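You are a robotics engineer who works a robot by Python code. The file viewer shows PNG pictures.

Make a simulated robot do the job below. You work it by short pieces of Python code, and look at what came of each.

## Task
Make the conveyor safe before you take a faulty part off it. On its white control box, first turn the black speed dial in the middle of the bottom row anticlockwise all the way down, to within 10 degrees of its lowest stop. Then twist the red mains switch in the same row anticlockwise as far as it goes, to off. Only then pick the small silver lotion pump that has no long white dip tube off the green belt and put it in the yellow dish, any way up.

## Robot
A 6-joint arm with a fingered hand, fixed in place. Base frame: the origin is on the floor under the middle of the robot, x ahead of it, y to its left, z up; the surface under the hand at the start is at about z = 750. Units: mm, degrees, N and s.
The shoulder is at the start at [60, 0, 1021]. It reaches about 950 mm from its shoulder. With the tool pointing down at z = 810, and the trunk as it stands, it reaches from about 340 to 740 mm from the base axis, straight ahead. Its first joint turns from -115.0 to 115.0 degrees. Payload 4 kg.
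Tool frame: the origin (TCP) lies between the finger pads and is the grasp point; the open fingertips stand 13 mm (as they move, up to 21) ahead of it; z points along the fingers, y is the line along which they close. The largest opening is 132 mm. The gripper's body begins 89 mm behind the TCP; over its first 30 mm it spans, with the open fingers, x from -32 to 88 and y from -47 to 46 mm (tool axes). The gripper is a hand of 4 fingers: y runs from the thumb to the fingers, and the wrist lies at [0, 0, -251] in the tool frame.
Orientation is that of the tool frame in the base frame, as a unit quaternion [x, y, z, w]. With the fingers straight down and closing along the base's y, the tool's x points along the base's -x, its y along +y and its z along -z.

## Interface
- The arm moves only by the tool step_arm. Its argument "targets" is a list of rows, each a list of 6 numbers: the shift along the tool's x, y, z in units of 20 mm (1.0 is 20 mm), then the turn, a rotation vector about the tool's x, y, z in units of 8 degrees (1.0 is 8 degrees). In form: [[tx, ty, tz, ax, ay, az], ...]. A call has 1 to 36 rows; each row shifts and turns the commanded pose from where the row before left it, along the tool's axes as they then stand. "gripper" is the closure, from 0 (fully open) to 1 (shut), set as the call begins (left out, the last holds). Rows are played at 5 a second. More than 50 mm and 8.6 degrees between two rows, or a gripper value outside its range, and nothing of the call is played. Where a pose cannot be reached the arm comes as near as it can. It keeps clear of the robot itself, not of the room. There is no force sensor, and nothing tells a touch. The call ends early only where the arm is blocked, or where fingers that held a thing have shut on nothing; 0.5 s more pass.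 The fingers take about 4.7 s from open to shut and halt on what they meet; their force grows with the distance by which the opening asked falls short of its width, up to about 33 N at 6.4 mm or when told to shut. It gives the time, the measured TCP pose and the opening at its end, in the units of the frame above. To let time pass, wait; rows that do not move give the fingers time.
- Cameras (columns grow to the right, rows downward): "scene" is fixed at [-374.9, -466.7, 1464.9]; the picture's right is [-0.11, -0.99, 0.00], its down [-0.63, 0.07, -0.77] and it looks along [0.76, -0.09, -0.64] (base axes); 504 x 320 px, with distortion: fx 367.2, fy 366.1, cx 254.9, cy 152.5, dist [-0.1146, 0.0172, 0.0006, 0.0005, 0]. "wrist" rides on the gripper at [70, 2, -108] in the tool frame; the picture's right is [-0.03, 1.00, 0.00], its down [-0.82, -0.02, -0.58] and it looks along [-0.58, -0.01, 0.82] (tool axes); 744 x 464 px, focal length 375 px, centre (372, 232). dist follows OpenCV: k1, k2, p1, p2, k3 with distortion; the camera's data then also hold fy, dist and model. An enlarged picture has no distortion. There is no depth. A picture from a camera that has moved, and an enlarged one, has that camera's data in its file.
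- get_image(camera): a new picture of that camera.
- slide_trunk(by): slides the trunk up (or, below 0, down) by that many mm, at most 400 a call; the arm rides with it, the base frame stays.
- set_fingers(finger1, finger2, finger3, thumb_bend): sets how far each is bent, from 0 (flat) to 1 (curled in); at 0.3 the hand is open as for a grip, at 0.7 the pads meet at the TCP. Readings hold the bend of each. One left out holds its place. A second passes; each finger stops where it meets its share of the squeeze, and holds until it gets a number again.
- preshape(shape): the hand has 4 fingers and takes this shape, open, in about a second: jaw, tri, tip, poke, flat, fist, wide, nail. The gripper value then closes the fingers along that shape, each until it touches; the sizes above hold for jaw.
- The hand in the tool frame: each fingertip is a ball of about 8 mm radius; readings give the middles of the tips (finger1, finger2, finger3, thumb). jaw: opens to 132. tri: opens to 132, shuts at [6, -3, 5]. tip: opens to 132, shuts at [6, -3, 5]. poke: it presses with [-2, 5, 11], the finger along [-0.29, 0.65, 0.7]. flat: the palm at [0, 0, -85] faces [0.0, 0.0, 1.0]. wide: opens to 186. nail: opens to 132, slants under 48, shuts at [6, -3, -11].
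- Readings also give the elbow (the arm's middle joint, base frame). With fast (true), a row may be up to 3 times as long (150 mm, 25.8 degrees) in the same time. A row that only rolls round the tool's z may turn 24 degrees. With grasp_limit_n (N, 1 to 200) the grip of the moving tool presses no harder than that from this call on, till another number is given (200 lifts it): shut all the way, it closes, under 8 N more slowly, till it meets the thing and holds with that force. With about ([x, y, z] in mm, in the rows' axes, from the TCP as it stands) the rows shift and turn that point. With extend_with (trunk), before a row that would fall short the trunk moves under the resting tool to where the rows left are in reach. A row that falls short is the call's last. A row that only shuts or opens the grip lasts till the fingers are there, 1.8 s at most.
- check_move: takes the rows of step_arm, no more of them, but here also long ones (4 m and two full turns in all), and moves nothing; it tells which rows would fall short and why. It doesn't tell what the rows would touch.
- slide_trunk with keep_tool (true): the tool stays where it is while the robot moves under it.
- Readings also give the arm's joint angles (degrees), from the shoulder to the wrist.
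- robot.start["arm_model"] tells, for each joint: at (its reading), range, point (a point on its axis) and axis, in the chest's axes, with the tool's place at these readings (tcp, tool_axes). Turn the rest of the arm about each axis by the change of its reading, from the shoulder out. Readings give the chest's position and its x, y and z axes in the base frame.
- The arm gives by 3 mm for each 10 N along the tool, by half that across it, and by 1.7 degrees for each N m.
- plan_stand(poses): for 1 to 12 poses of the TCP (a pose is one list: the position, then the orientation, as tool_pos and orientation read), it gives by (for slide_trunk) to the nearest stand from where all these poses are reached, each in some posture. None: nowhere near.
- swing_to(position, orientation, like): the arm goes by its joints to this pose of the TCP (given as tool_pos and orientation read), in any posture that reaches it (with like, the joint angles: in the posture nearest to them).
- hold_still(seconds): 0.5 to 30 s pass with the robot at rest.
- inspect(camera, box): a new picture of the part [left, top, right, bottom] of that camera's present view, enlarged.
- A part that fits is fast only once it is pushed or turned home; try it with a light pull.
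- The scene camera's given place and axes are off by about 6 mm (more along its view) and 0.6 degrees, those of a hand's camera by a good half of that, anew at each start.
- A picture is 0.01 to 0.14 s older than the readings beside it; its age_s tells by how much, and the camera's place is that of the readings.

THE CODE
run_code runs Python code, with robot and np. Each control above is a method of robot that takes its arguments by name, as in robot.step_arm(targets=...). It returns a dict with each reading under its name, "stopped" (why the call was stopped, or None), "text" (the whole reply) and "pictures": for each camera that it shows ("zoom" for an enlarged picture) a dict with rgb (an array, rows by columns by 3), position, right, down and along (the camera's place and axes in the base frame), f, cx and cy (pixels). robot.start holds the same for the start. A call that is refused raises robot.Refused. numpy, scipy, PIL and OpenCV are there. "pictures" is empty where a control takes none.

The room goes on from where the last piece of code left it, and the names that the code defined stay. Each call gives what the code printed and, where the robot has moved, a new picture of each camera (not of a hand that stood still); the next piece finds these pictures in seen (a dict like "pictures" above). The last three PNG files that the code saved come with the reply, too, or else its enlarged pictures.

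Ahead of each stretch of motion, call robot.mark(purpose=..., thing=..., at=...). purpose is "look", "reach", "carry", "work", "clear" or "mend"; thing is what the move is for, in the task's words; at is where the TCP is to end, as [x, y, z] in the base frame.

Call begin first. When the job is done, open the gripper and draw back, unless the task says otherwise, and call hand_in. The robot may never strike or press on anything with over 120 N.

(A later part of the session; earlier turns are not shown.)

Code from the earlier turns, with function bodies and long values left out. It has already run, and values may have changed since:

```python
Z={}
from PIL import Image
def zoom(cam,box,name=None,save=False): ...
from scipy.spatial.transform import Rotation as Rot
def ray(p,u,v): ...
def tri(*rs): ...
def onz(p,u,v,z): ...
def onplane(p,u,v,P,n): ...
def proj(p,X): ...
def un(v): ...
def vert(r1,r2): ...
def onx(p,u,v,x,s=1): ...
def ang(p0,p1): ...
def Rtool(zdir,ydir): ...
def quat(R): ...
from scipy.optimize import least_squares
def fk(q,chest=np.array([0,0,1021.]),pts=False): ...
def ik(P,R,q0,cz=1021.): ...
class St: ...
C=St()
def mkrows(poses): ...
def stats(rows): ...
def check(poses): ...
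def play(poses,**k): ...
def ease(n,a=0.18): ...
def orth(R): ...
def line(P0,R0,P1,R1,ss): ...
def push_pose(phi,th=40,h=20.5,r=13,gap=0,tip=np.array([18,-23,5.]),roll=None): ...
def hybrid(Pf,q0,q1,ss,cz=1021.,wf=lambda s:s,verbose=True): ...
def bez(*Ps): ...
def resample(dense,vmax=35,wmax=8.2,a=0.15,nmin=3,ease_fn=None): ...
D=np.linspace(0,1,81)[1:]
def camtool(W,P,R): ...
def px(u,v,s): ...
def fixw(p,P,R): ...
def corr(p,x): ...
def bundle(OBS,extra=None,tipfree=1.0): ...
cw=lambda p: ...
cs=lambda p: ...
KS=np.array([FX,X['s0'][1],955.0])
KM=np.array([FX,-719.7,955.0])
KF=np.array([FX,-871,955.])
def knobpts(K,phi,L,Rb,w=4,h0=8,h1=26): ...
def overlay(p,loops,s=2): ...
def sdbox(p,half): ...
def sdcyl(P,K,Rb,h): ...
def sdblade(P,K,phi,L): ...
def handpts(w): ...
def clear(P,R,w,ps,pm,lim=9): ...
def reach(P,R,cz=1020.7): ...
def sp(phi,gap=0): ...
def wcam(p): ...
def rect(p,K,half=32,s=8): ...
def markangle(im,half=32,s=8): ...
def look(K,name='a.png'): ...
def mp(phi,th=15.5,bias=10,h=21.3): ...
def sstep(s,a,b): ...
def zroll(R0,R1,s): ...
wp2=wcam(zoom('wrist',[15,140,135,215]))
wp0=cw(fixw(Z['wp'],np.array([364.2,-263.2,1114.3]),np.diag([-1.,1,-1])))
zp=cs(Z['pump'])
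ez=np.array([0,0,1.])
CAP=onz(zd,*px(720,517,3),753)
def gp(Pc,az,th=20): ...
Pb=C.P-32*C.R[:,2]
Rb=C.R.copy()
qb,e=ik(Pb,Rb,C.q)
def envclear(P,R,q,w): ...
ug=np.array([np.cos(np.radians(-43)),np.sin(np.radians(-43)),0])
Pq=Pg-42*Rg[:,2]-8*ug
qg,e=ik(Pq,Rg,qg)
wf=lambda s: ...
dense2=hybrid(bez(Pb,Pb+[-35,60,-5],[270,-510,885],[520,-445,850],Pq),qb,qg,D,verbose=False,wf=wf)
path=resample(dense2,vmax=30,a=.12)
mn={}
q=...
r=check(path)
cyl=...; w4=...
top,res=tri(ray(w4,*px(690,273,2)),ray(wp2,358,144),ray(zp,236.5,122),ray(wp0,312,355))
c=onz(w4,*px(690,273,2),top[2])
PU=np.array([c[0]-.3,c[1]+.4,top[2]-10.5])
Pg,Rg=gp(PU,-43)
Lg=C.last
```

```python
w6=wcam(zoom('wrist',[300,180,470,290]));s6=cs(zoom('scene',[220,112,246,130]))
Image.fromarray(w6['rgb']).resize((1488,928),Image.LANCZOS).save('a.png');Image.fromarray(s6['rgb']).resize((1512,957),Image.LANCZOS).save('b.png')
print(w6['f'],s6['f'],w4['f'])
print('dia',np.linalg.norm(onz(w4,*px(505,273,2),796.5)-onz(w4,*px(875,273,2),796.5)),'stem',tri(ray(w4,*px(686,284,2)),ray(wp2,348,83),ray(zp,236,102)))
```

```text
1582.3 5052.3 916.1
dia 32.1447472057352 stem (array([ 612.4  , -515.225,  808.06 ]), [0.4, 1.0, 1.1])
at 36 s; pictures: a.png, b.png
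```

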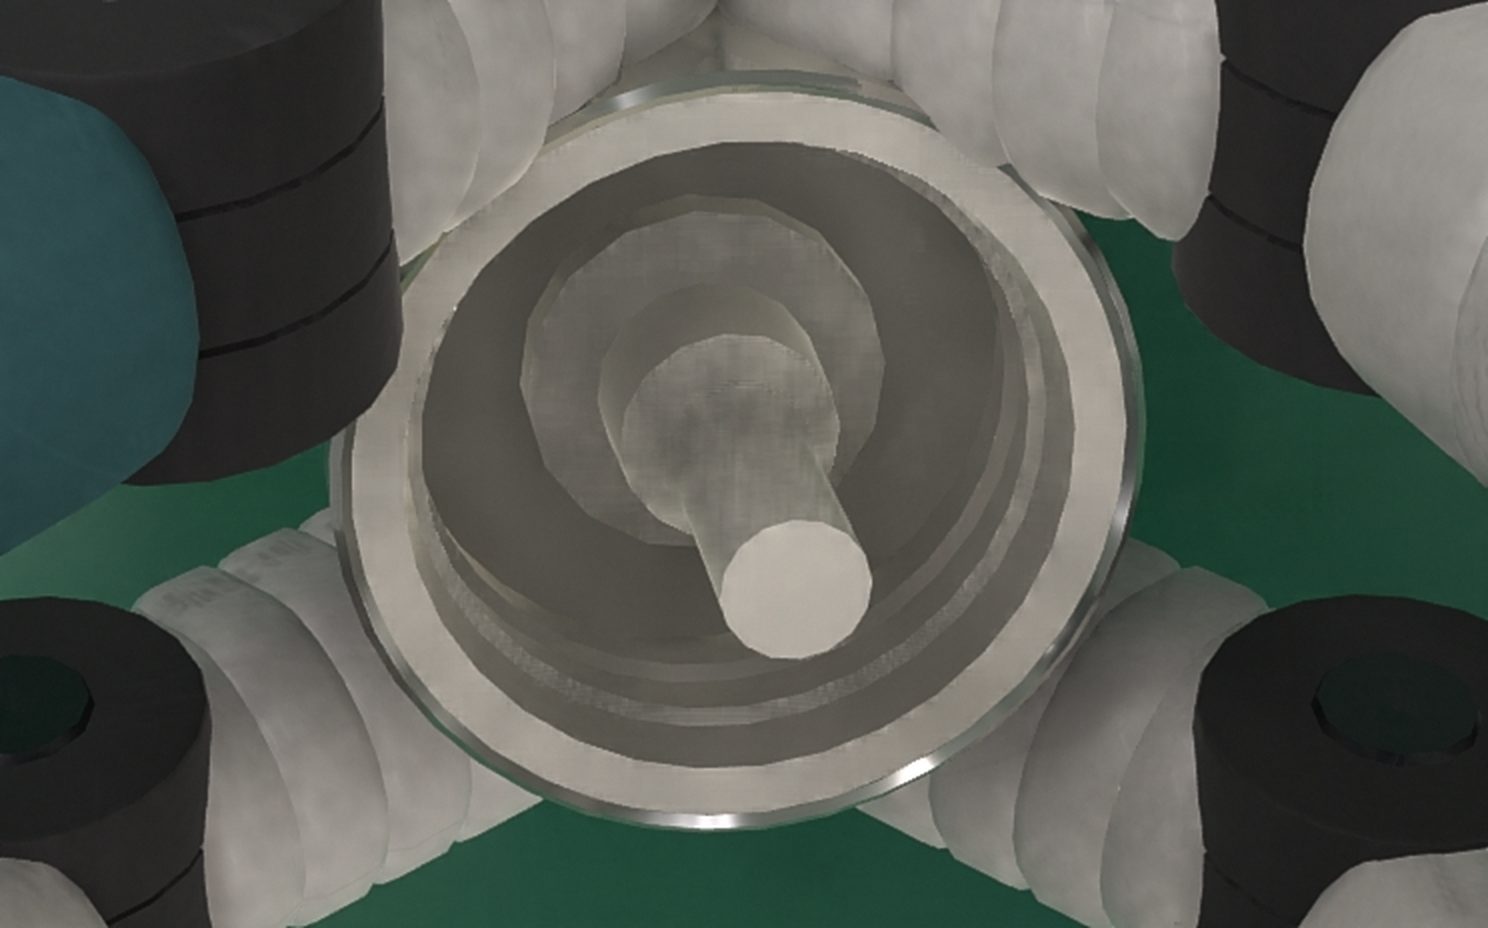

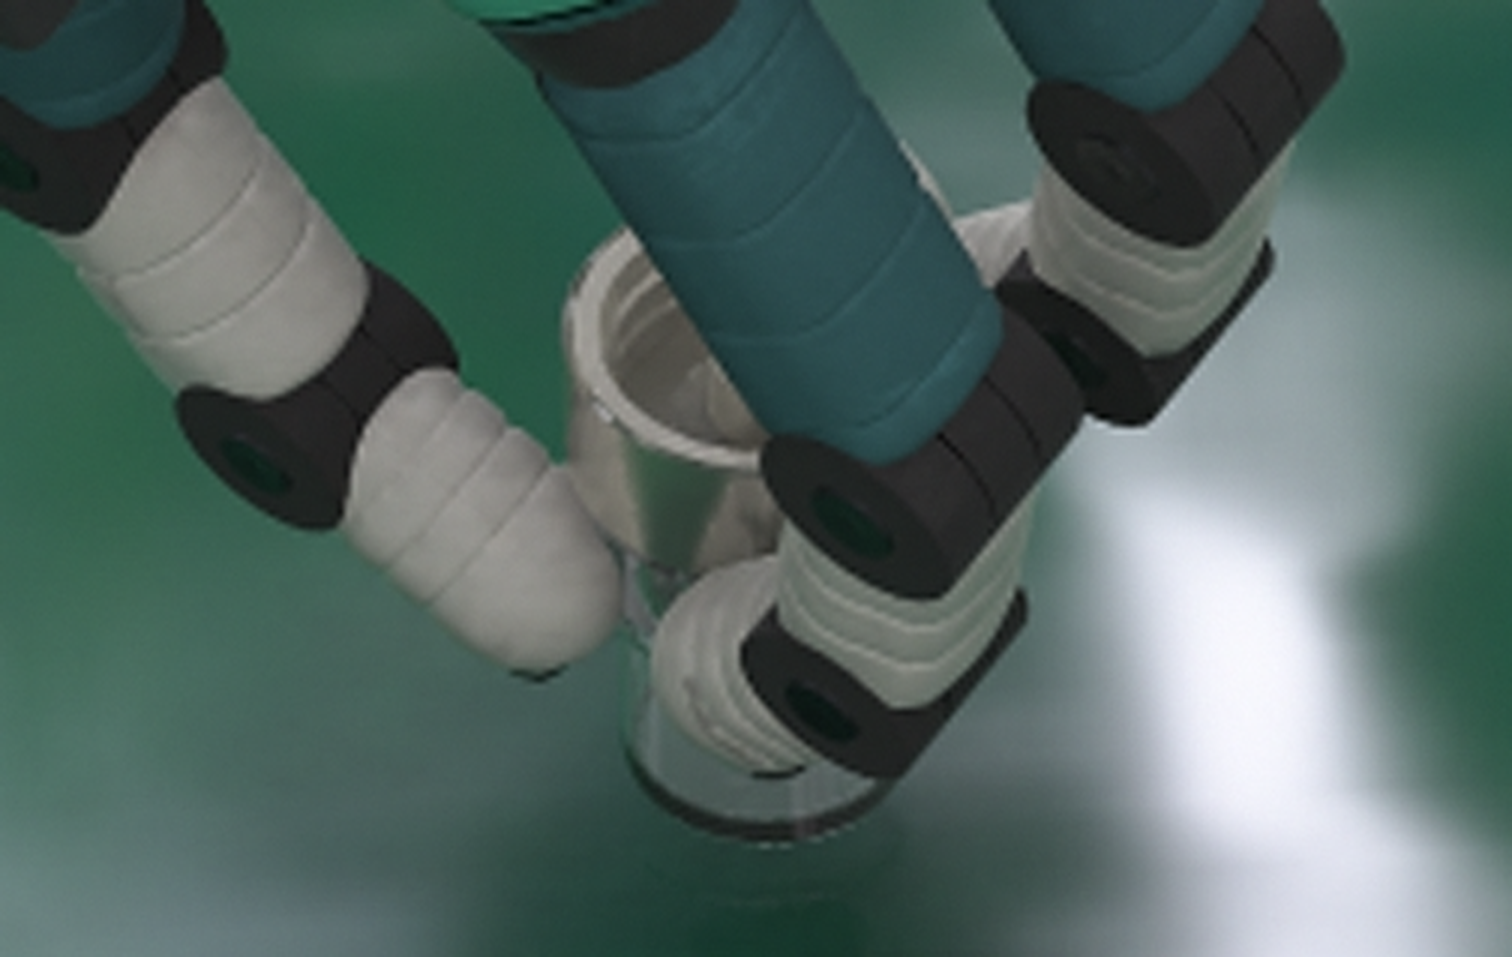

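```python
rw=[ray(w6,*px(u,v,2)) for u,v in[(330,470),(345,580),(400,690),(480,765),(720,830),(920,785),(1060,660),(1145,420),(1100,250),(750,85)]]
rsn=[ray(s6,*px(u,v,3)) for u,v in[(562,325),(590,265),(605,420),(735,468),(925,170)]]
rb=[ray(s6,*px(u,v,3)) for u,v in[(770,846),(625,755),(890,795)]]
st=ray(w6,*px(796,589,2))
def f(x):
    c=x[:3];n=un(np.array([x[3],x[4],1.]));r=[]
    def rad(rr,c,off=0):
        o,d=rr;o=o+off;return np.linalg.norm(o+d*((c-o)@n)/(d@n)-c)
    r+=[(rad(q,c)-16.05)/.2 for q in rw]+[(rad(q,c,x[5:8])-16.05)/.5 for q in rsn]+[(rad(q,c-46.5*n,x[5:8])-12)/.7 for q in rb]
    r+=list(np.cross(c+11.7*n-st[0],st[1])/.2)+list(x[5:8]/1.5);return r
so=least_squares(f,[610,-515,805,0,0,0,0,0]);x=so.x;cR=x[:3];nP=un(np.array([x[3],x[4],1.]));bP=cR-46.5*nP
print(so.cost,cR,nP,np.degrees(np.arccos(nP[2])),'base',bP,x[5:])
Pm_=np.array(Lg['tool_pos']);nT=C.R.T@nP;bT=C.R.T@(bP-Pm_);print('in tool',nT,bT,C.R.T@(cR-Pm_))
for t in Lg['fingertips']:
    d=np.array(t)-bT;print('tip height',d@nT,'radial',np.linalg.norm(d-(d@nT)*nT))
```

```text
39.915602543177286 [ 607.563 -516.805  799.467] [-0.206 -0.01   0.978] 11.904602883239589 base [ 617.143 -516.322  753.967] [ 0.985  0.969 -0.67 ]
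in tool [ 0.2    0.148 -0.969] [-7.849 -2.395 35.596] [ 1.439  4.492 -9.444]
tip height 37.08724593096279 radial 19.304722472076985
tip height 30.16803066866723 radial 19.399351497161394
tip height 27.530709139709547 radial 19.426618301533342
tip height 36.281407934441106 radial 20.743517393351087
at 36 s; pictures: none, as the robot has not moved
```

```python
def align(a,b):
    ax=np.cross(a,b);return Rot.from_rotvec(un(ax)*np.arctan2(np.linalg.norm(ax),a@b)).as_matrix()
Rp=Rot.from_euler('z',-40,degrees=True).as_matrix()@align(C.R@nT,ez)@C.R
BP=np.array([127,-467.5,753.2]);Pp=BP-Rp@bT;print(Pp,Rp[:,2])
Pl=C.P+32*ez-10*ug
robot.mark(purpose='carry',thing='small silver lotion pump without dip tube',at=Pp.tolist())
Pf=bez(C.P,C.P+22*ez,Pl)
play([(Pf(s),C.R) for s in ease(5,.4)])
w7=wcam(zoom('wrist',[300,180,470,290]));s7=cs(zoom('scene',[206,98,256,132]))
```

```text
[ 130.069 -467.591  789.6  ] [-0.117 -0.219 -0.969]
t: 37.0
tool_pos: [603.6, -508.9, 823.1]
orientation: [0.917, -0.36, 0.161, 0.064]
gripper_width: 6.0
shape: jaw
bend: [0.69, 0.67, 0.7, 0.72]
fingertips: [[17.7, 10.8, 2.5], [-17.9, 12.8, 4.7], [-17.7, -9.2, 4.1], [18.9, -3.4, 3.5]]
joint angles: [43.1, 65.5, 0.0, 49.0, 0.2, 45.5, 89.7]
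elbow: [331.1, -252.7, 1150.7]
joints allow a turn about the tool's z of: [80.0, -260.0]
trunk travel left (down, up): [-728.0, 262.0]
chest position: [-0.8, -0.7, 1020.7]
chest axes: [[1.0, 0.0, 0.0], [0.0, 1.0, 0.0], [0.0, 0.0, 1.0]]
stopped None err [-0.683 -1.551  0.836] [-0.026  0.094  0.117]
at 37 s; pictures: scene, wrist, 105_zoom.png, 106_zoom.png
```

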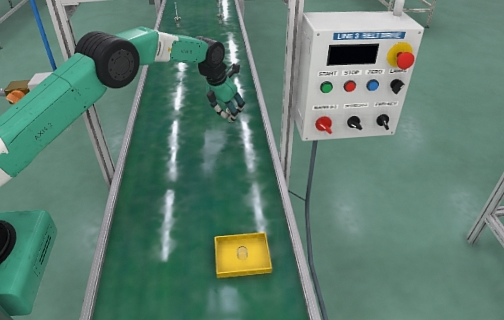

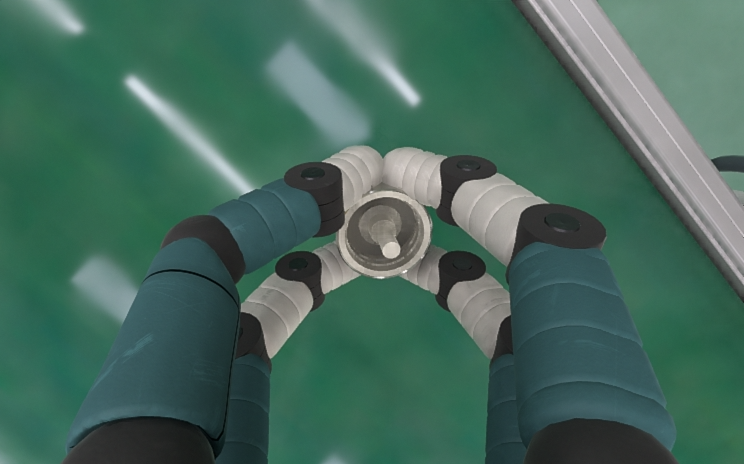

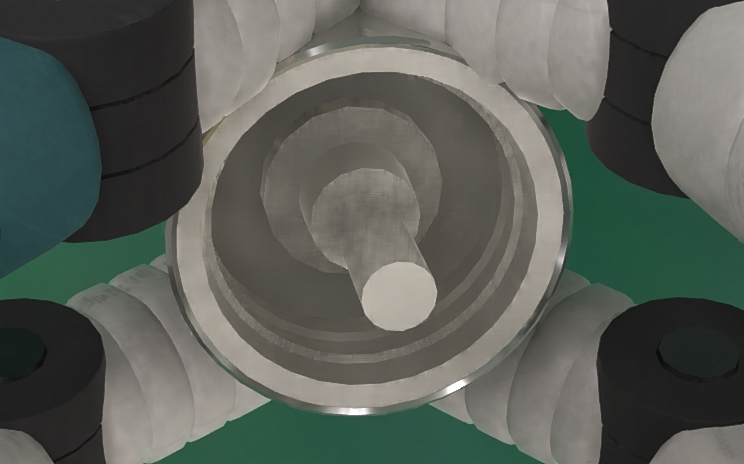

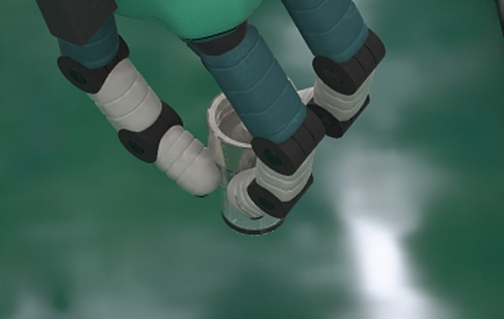

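```python
Ph=Pp+28*ez
Pf=bez(C.P,[480,-500,815],[250,-475,835],Ph+[25,0,22],Ph)
dense=[(Pf(s),line(C.P,C.R,Ph,Rp,[sstep(s,0.05,.95)])[0][1]) for s in D]
path=resample(dense,vmax=34,a=.22);q=C.q;mn={}
for p,r in path:
    q,e=ik(p,r,q);ec=envclear(p,r,q,8);ec.pop('pump');print(np.round(p),np.round(q),ec)
    for k,v in ec.items(): mn[k]=min(mn.get(k,999),v)
r=check(path)
if 'every row is in reach' in r['text'] and min(mn.values())>25:
    play(path)
    w8=wcam(robot.get_image(camera='wrist')['pictures']['wrist']);s8=cs(zoom('scene',[195,205,295,285]))
    Pn=np.array(C.last['tool_pos']);bn=Pn+C.R@bT
    lo=[[np.array(v+[766.6]) for v in([64.6,-441.3],[64.6,-560.8],[164.3,-560.8],[164.3,-441.3])],cyl(CAP,12,753),cyl(CAP,12,771.2),cyl(bn,12,bn[2]),cyl(bn,16,bn[2]+46.5)]
    Image.fromarray(overlay(w8,lo,2)).save('a.png');Image.fromarray(overlay(s8,lo,3)).save('b.png')
```

```text
[ 600. -507.  822.] [43. 65.  0. 51.  0. 44. 90.] {'box': 178, 'postR': 123, 'postL': 65, 'bar': 45, 'belt': 53}
[ 589. -506.  822.] [44. 63.  0. 55.  0. 42. 89.] {'box': 171, 'postR': 115, 'postL': 69, 'bar': 40, 'belt': 52}
[ 570. -505.  821.] [45. 60.  0. 62.  1. 38. 87.] {'box': 160, 'postR': 104, 'postL': 76, 'bar': 36, 'belt': 52}
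[ 543. -503.  821.] [47. 57.  0. 69.  2. 34. 86.] {'box': 147, 'postR': 93, 'postL': 86, 'bar': 37, 'belt': 51}
[ 511. -500.  821.] [48. 54.  0. 77.  2. 30. 85.] {'box': 137, 'postR': 89, 'postL': 98, 'bar': 45, 'belt': 52}
[ 478. -498.  822.] [50. 51.  0. 83.  2. 27. 85.] {'box': 134, 'postR': 91, 'postL': 109, 'bar': 55, 'belt': 53}
[ 446. -495.  823.] [52. 48.  0. 89.  1. 25. 86.] {'box': 130, 'postR': 88, 'postL': 121, 'bar': 68, 'belt': 54}
[ 414. -492.  824.] [54. 46.  0. 94. -1. 23. 87.] {'box': 126, 'postR': 89, 'postL': 133, 'bar': 82, 'belt': 55}
[ 382. -489.  826.] [56. 44.  0. 98. -3. 21. 90.] {'box': 128, 'postR': 92, 'postL': 145, 'bar': 98, 'belt': 57}
[ 350. -486.  827.] [ 58.  42.   0. 102.  -6.  20.  93.] {'box': 129, 'postR': 105, 'postL': 157, 'bar': 115, 'belt': 58}
[ 318. -483.  828.] [ 61.  40.   0. 106.  -9.  19.  98.] {'box': 130, 'postR': 123, 'postL': 169, 'bar': 132, 'belt': 60}
[ 286. -480.  830.] [ 63.  38.   0. 109. -13.  19. 103.] {'box': 133, 'postR': 141, 'postL': 181, 'bar': 149, 'belt': 61}
[ 254. -477.  831.] [ 65.  37.   0. 111. -17.  19. 108.] {'box': 144, 'postR': 164, 'postL': 193, 'bar': 166, 'belt': 62}
[ 222. -474.  831.] [ 68.  36.   0. 113. -21.  19. 113.] {'box': 155, 'postR': 190, 'postL': 205, 'bar': 184, 'belt': 63}
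[ 189. -471.  831.] [ 70.  35.   0. 115. -25.  19. 118.] {'box': 170, 'postR': 218, 'postL': 217, 'bar': 202, 'belt': 62}
[ 163. -469.  829.] [ 73.  35.   0. 116. -28.  20. 122.] {'box': 187, 'postR': 244, 'postL': 227, 'bar': 217, 'belt': 60}
[ 144. -468.  825.] [ 75.  35.   0. 117. -31.  19. 125.] {'box': 200, 'postR': 261, 'postL': 236, 'bar': 229, 'belt': 56}
[ 133. -468.  820.] [ 76.  36.   0. 118. -32.  18. 125.] {'box': 208, 'postR': 271, 'postL': 242, 'bar': 234, 'belt': 51}
[ 130. -468.  818.] [ 76.  36.   0. 118. -33.  18. 126.] {'box': 211, 'postR': 274, 'postL': 244, 'bar': 235, 'belt': 49}
(19, np.float64(32.3), np.float64(4.6))
every row is in reach
fingertips at the last pose, as now bent (base frame): [[123.0, -487.0, 819.0], [115.0, -453.0, 811.0], [136.0, -450.0, 808.0], [137.0, -486.0, 817.0]]
t: 41.1
tool_pos: [132.5, -467.3, 816.3]
orientation: [0.751, -0.648, 0.026, 0.124]
gripper_width: 6.0
shape: jaw
bend: [0.7, 0.67, 0.7, 0.72]
fingertips: [[17.7, 10.8, 2.5], [-17.9, 12.8, 4.7], [-17.7, -9.2, 4.1], [18.9, -3.4, 3.5]]
joint angles: [76.1, 36.1, 0.0, 117.9, -33.4, 18.0, 126.6]
elbow: [123.6, -252.4, 1313.6]
joints allow a turn about the tool's z of: [40.0, -300.0]
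trunk travel left (down, up): [-728.0, 262.0]
chest position: [-1.0, -0.7, 1020.7]
chest axes: [[1.0, 0.0, 0.0002], [0.0, 1.0, 0.0], [-0.0002, 0.0, 1.0]]
stopped None err [ 2.431  0.291 -1.3  ] [-0.043  0.254 -0.098]
at 41 s; pictures: scene, wrist, a.png, b.png
```

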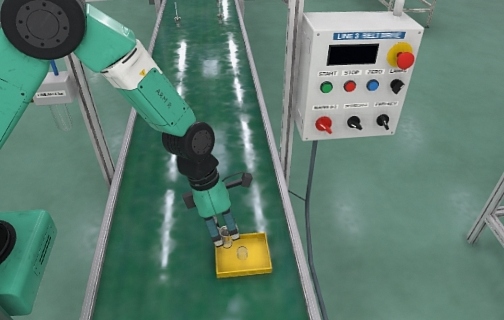

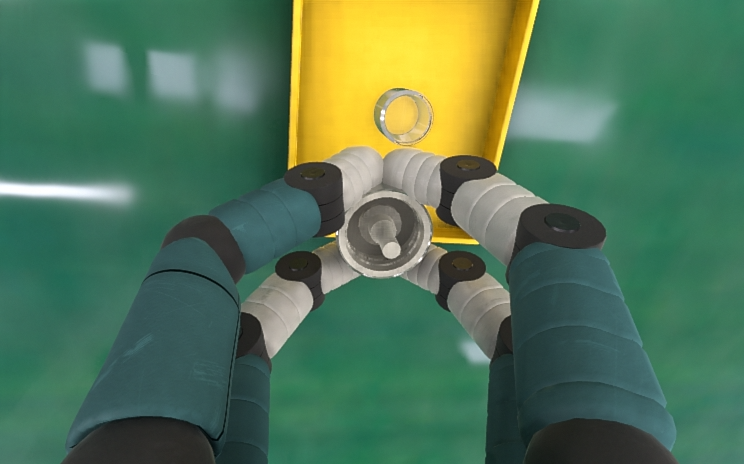

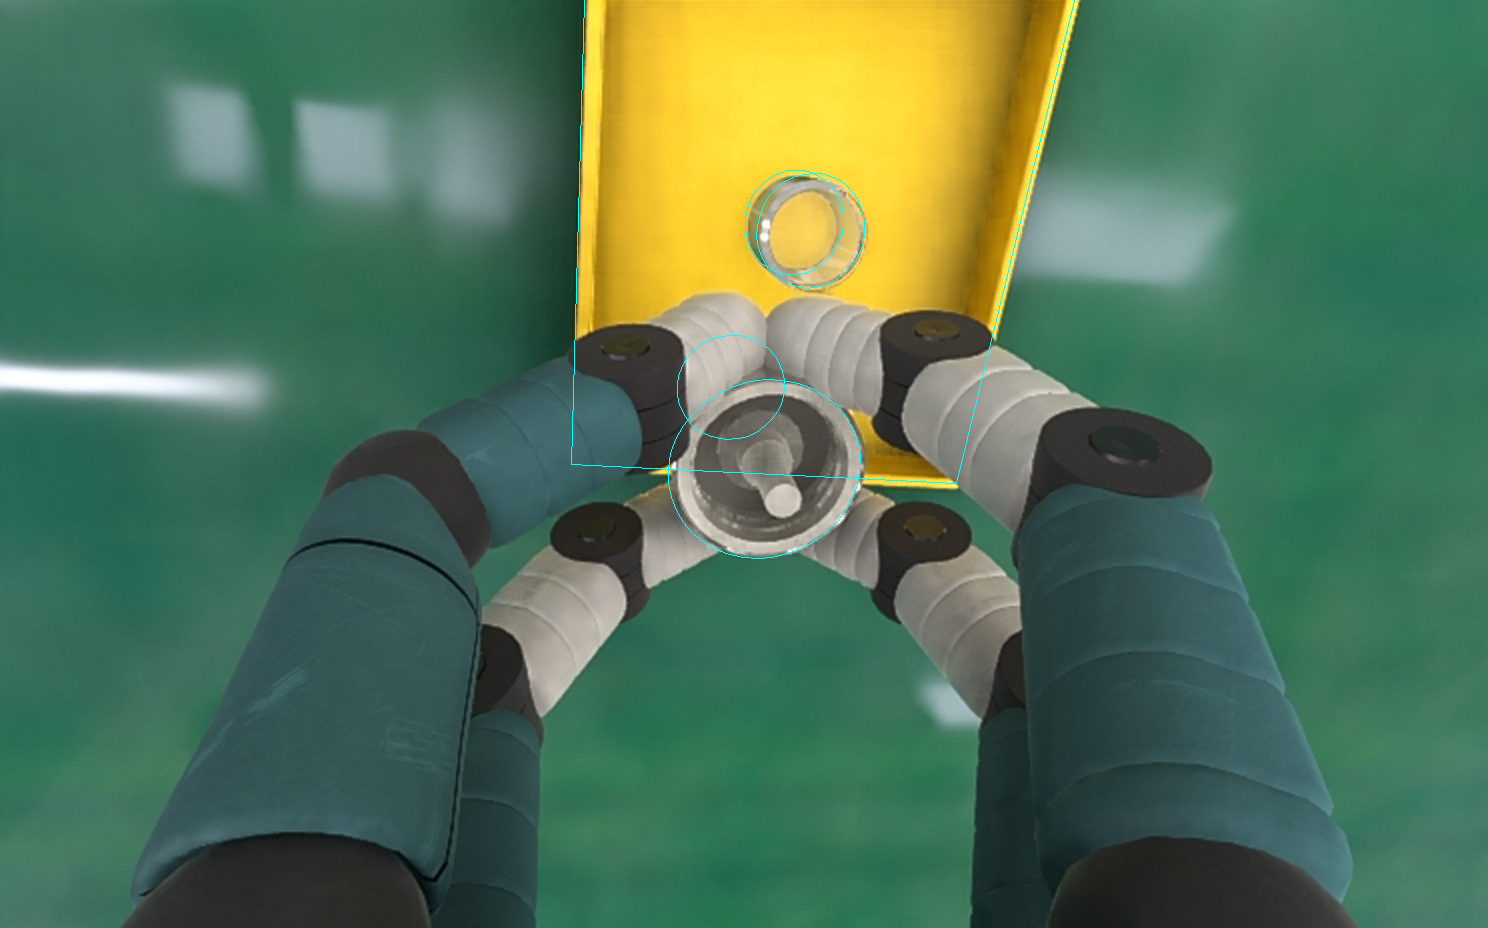

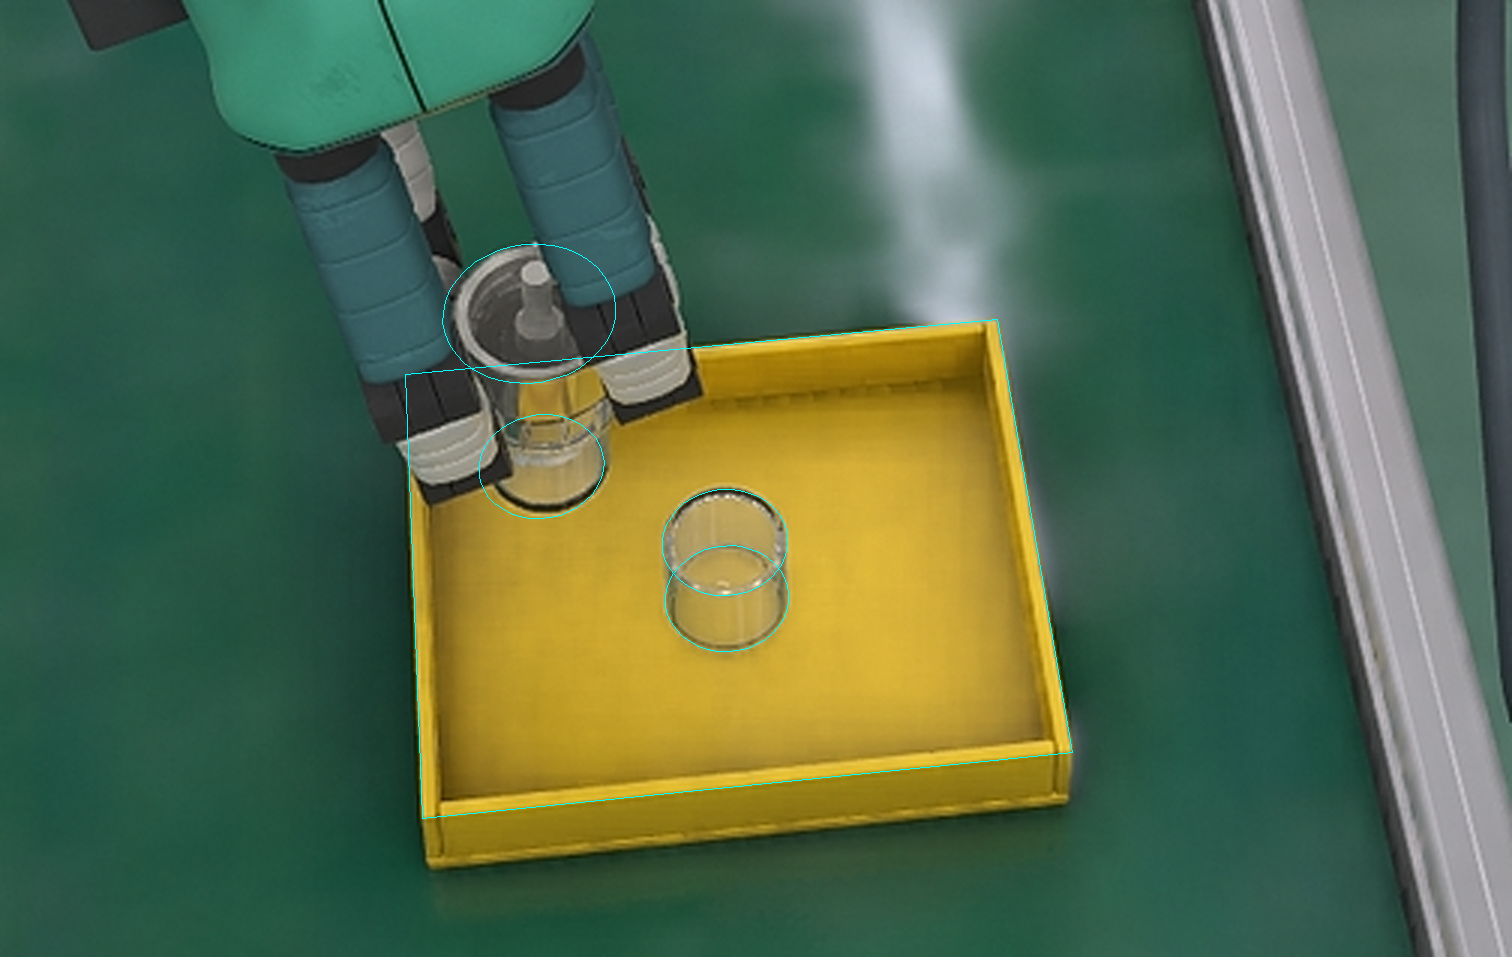

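```python
Pp2=Pp+[0,1,0.2]
robot.mark(purpose='carry',thing='small silver lotion pump without dip tube',at=Pp2.tolist())
play(line(C.P,C.R,Pp2,Rp,[.12,.4,.68,.87,.96,1]))
w9=wcam(zoom('wrist',[300,180,470,290]));s9=cs(zoom('scene',[200,215,280,280]))
```

```text
t: 42.5
tool_pos: [131.3, -466.3, 790.1]
orientation: [0.752, -0.647, 0.026, 0.124]
gripper_width: 6.0
shape: jaw
bend: [0.7, 0.67, 0.7, 0.72]
fingertips: [[17.7, 10.8, 2.5], [-17.9, 12.8, 4.7], [-17.7, -9.2, 4.1], [18.9, -3.4, 3.5]]
joint angles: [76.1, 39.6, 0.0, 118.5, -42.1, 14.8, 135.6]
elbow: [124.2, -268.5, 1298.8]
joints allow a turn about the tool's z of: [40.0, -310.0]
trunk travel left (down, up): [-728.0, 262.0]
chest position: [-0.8, -0.6, 1020.7]
chest axes: [[1.0, 0.0, 0.0], [0.0, 1.0, -0.0001], [0.0, 0.0001, 1.0]]
stopped None err [1.231 0.291 0.3  ] [-0.032  0.271  0.063]
at 42 s; pictures: scene, wrist, 114_zoom.png, 115_zoom.png
```

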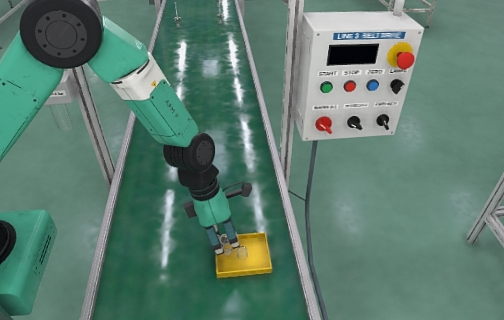

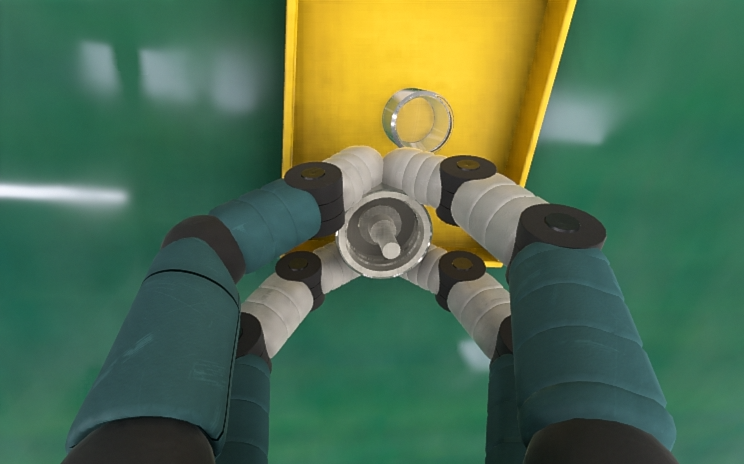

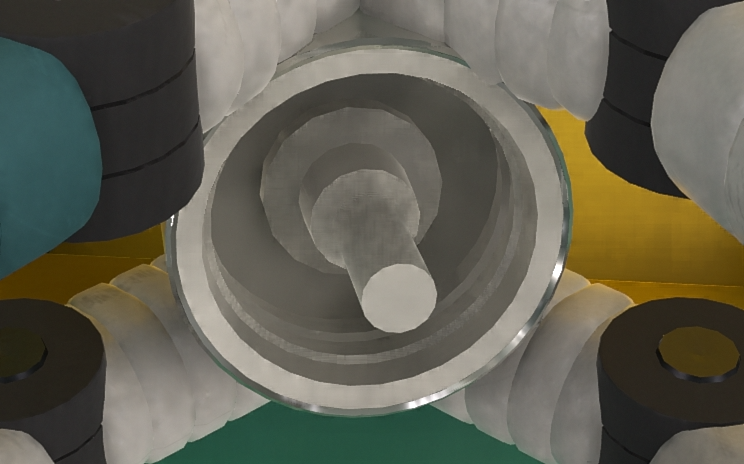

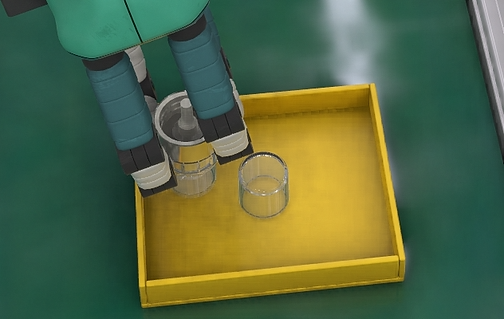

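```python
Pe=C.P+np.array([0,12,110.])
robot.mark(purpose='clear',thing='small silver lotion pump without dip tube',at=Pe.tolist())
play([(C.P,C.R)],gripper=1-42/132)
s9=cs(zoom('scene',[200,215,280,280]))
```

```text
t: 43.6
tool_pos: [131.6, -466.9, 788.7]
orientation: [0.752, -0.647, 0.026, 0.124]
gripper_width: 42.4
shape: jaw
bend: [0.57, 0.57, 0.57, 0.57]
fingertips: [[18.5, 29.2, 4.8], [-17.8, 29.3, 4.7], [-18.1, -29.6, 5.4], [18.6, -29.4, 4.7]]
joint angles: [76.1, 39.7, 0.0, 118.6, -42.5, 14.6, 136.0]
elbow: [128.5, -268.9, 1296.8]
joints allow a turn about the tool's z of: [40.0, -310.0]
trunk travel left (down, up): [-728.0, 262.0]
chest position: [-0.8, -0.7, 1020.7]
chest axes: [[1.0, 0.0, 0.0], [0.0, 1.0, 0.0], [0.0, 0.0, 1.0]]
stopped None err [ 1.531 -0.309 -1.1  ] [-0.032  0.271  0.063]
at 44 s; pictures: scene, wrist, 118_zoom.png
```

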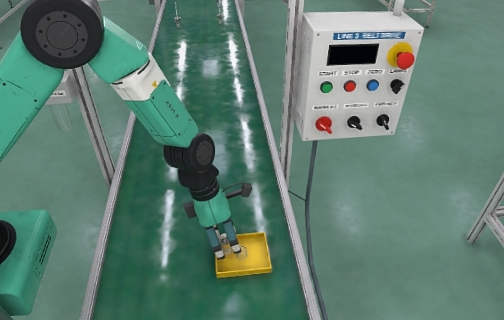

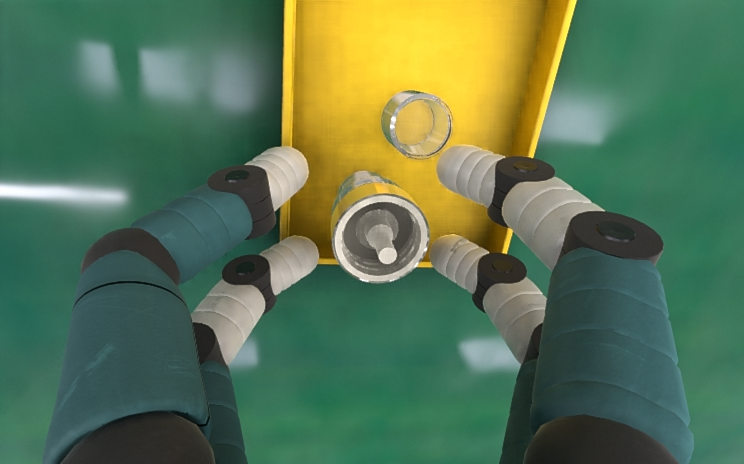

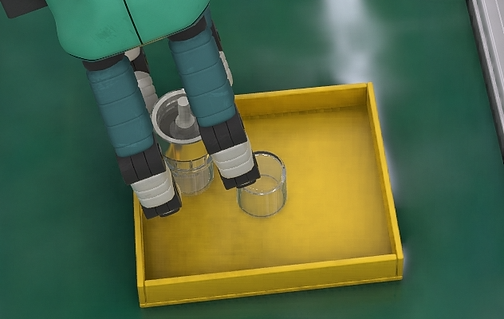

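```python
Pe=C.P+np.array([0,0,130.])
robot.mark(purpose='clear',thing='small silver lotion pump without dip tube',at=Pe.tolist())
play(line(C.P,C.R,Pe,C.R,[.06,.16,.3,.46,.62,.77,.89,.97,1]),gripper=0.0)
_=look(KS,'x.png');_=look(KM,'x.png');_=look(KF,'x.png')
import os;os.remove('x.png')
f1=zoom('scene',[295,5,435,145]);f2=zoom('scene',[200,220,290,285])
Image.fromarray(np.vstack([np.hstack([Z['box']['rgb'],f1['rgb']]),np.hstack([Z['dish']['rgb'],f2['rgb']])])).save('final.png')
```

```text
t: 45.7
tool_pos: [129.9, -466.9, 919.7]
orientation: [0.752, -0.647, 0.027, 0.124]
gripper_width: 131.3
shape: jaw
bend: [0.3, 0.3, 0.3, 0.31]
fingertips: [[18.4, 74.2, 5.9], [-18.7, 74.3, 5.5], [-17.7, -73.8, 5.4], [19.1, -74.1, 5.5]]
joint angles: [76.2, 24.3, 0.0, 113.5, -18.4, 32.6, 110.1]
elbow: [109.2, -190.8, 1361.0]
joints allow a turn about the tool's z of: [60.0, -280.0]
trunk travel left (down, up): [-728.0, 262.0]
chest position: [-0.8, -0.6, 1020.7]
chest axes: [[1.0, 0.0, 0.0], [0.0, 1.0, -0.0001], [0.0, 0.0001, 1.0]]
stopped None err [-0.169 -0.309 -0.1  ] [-0.107  0.185  0.077]
anticlockwise angle: scene [(59.8, [-8.1, -4.4])] wrist []
anticlockwise angle: scene [(44.8, [-7.6, -7.6])] wrist []
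anticlockwise angle: scene [(29.9, [-4.5, -7.7])] wrist []
at 46 s; pictures: scene, wrist, final.png
```

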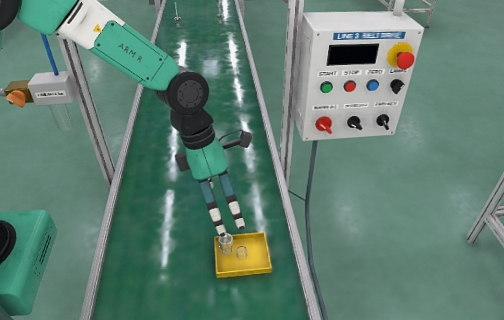

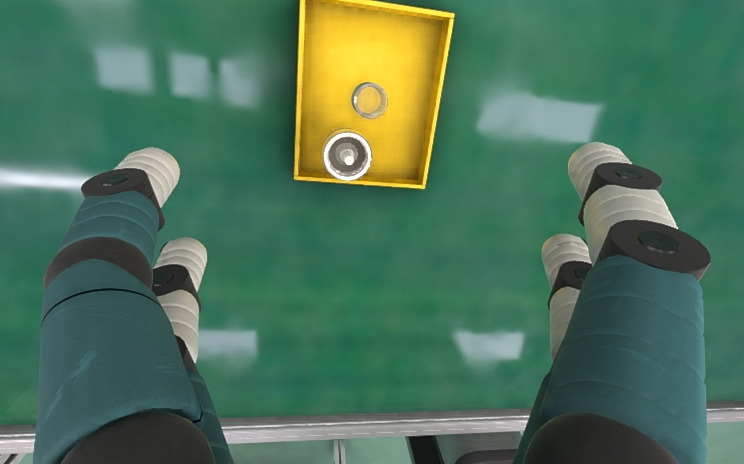

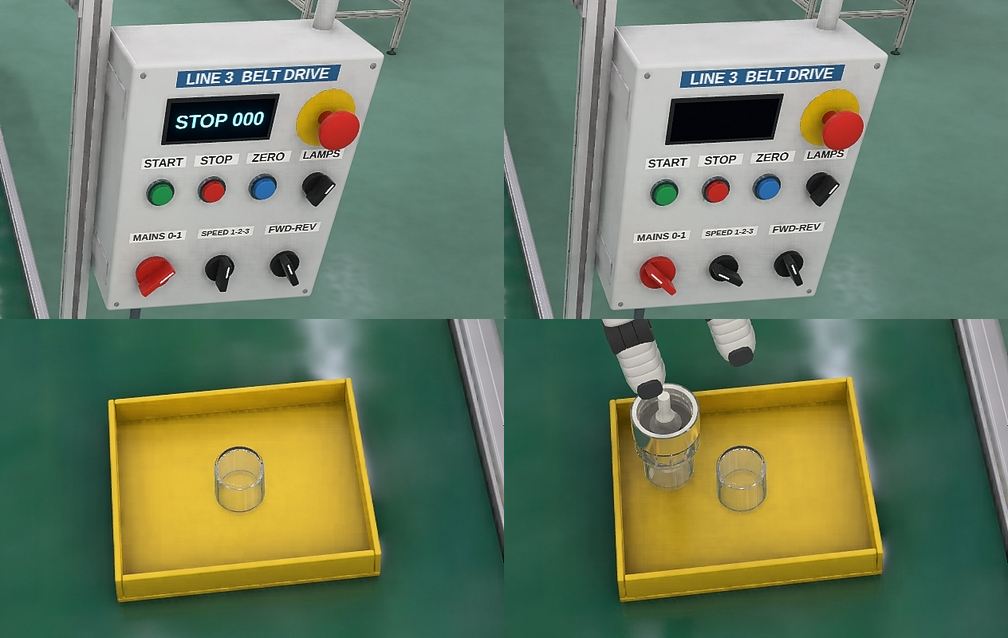

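Request:
hand_in()

```text
Handed in.
```

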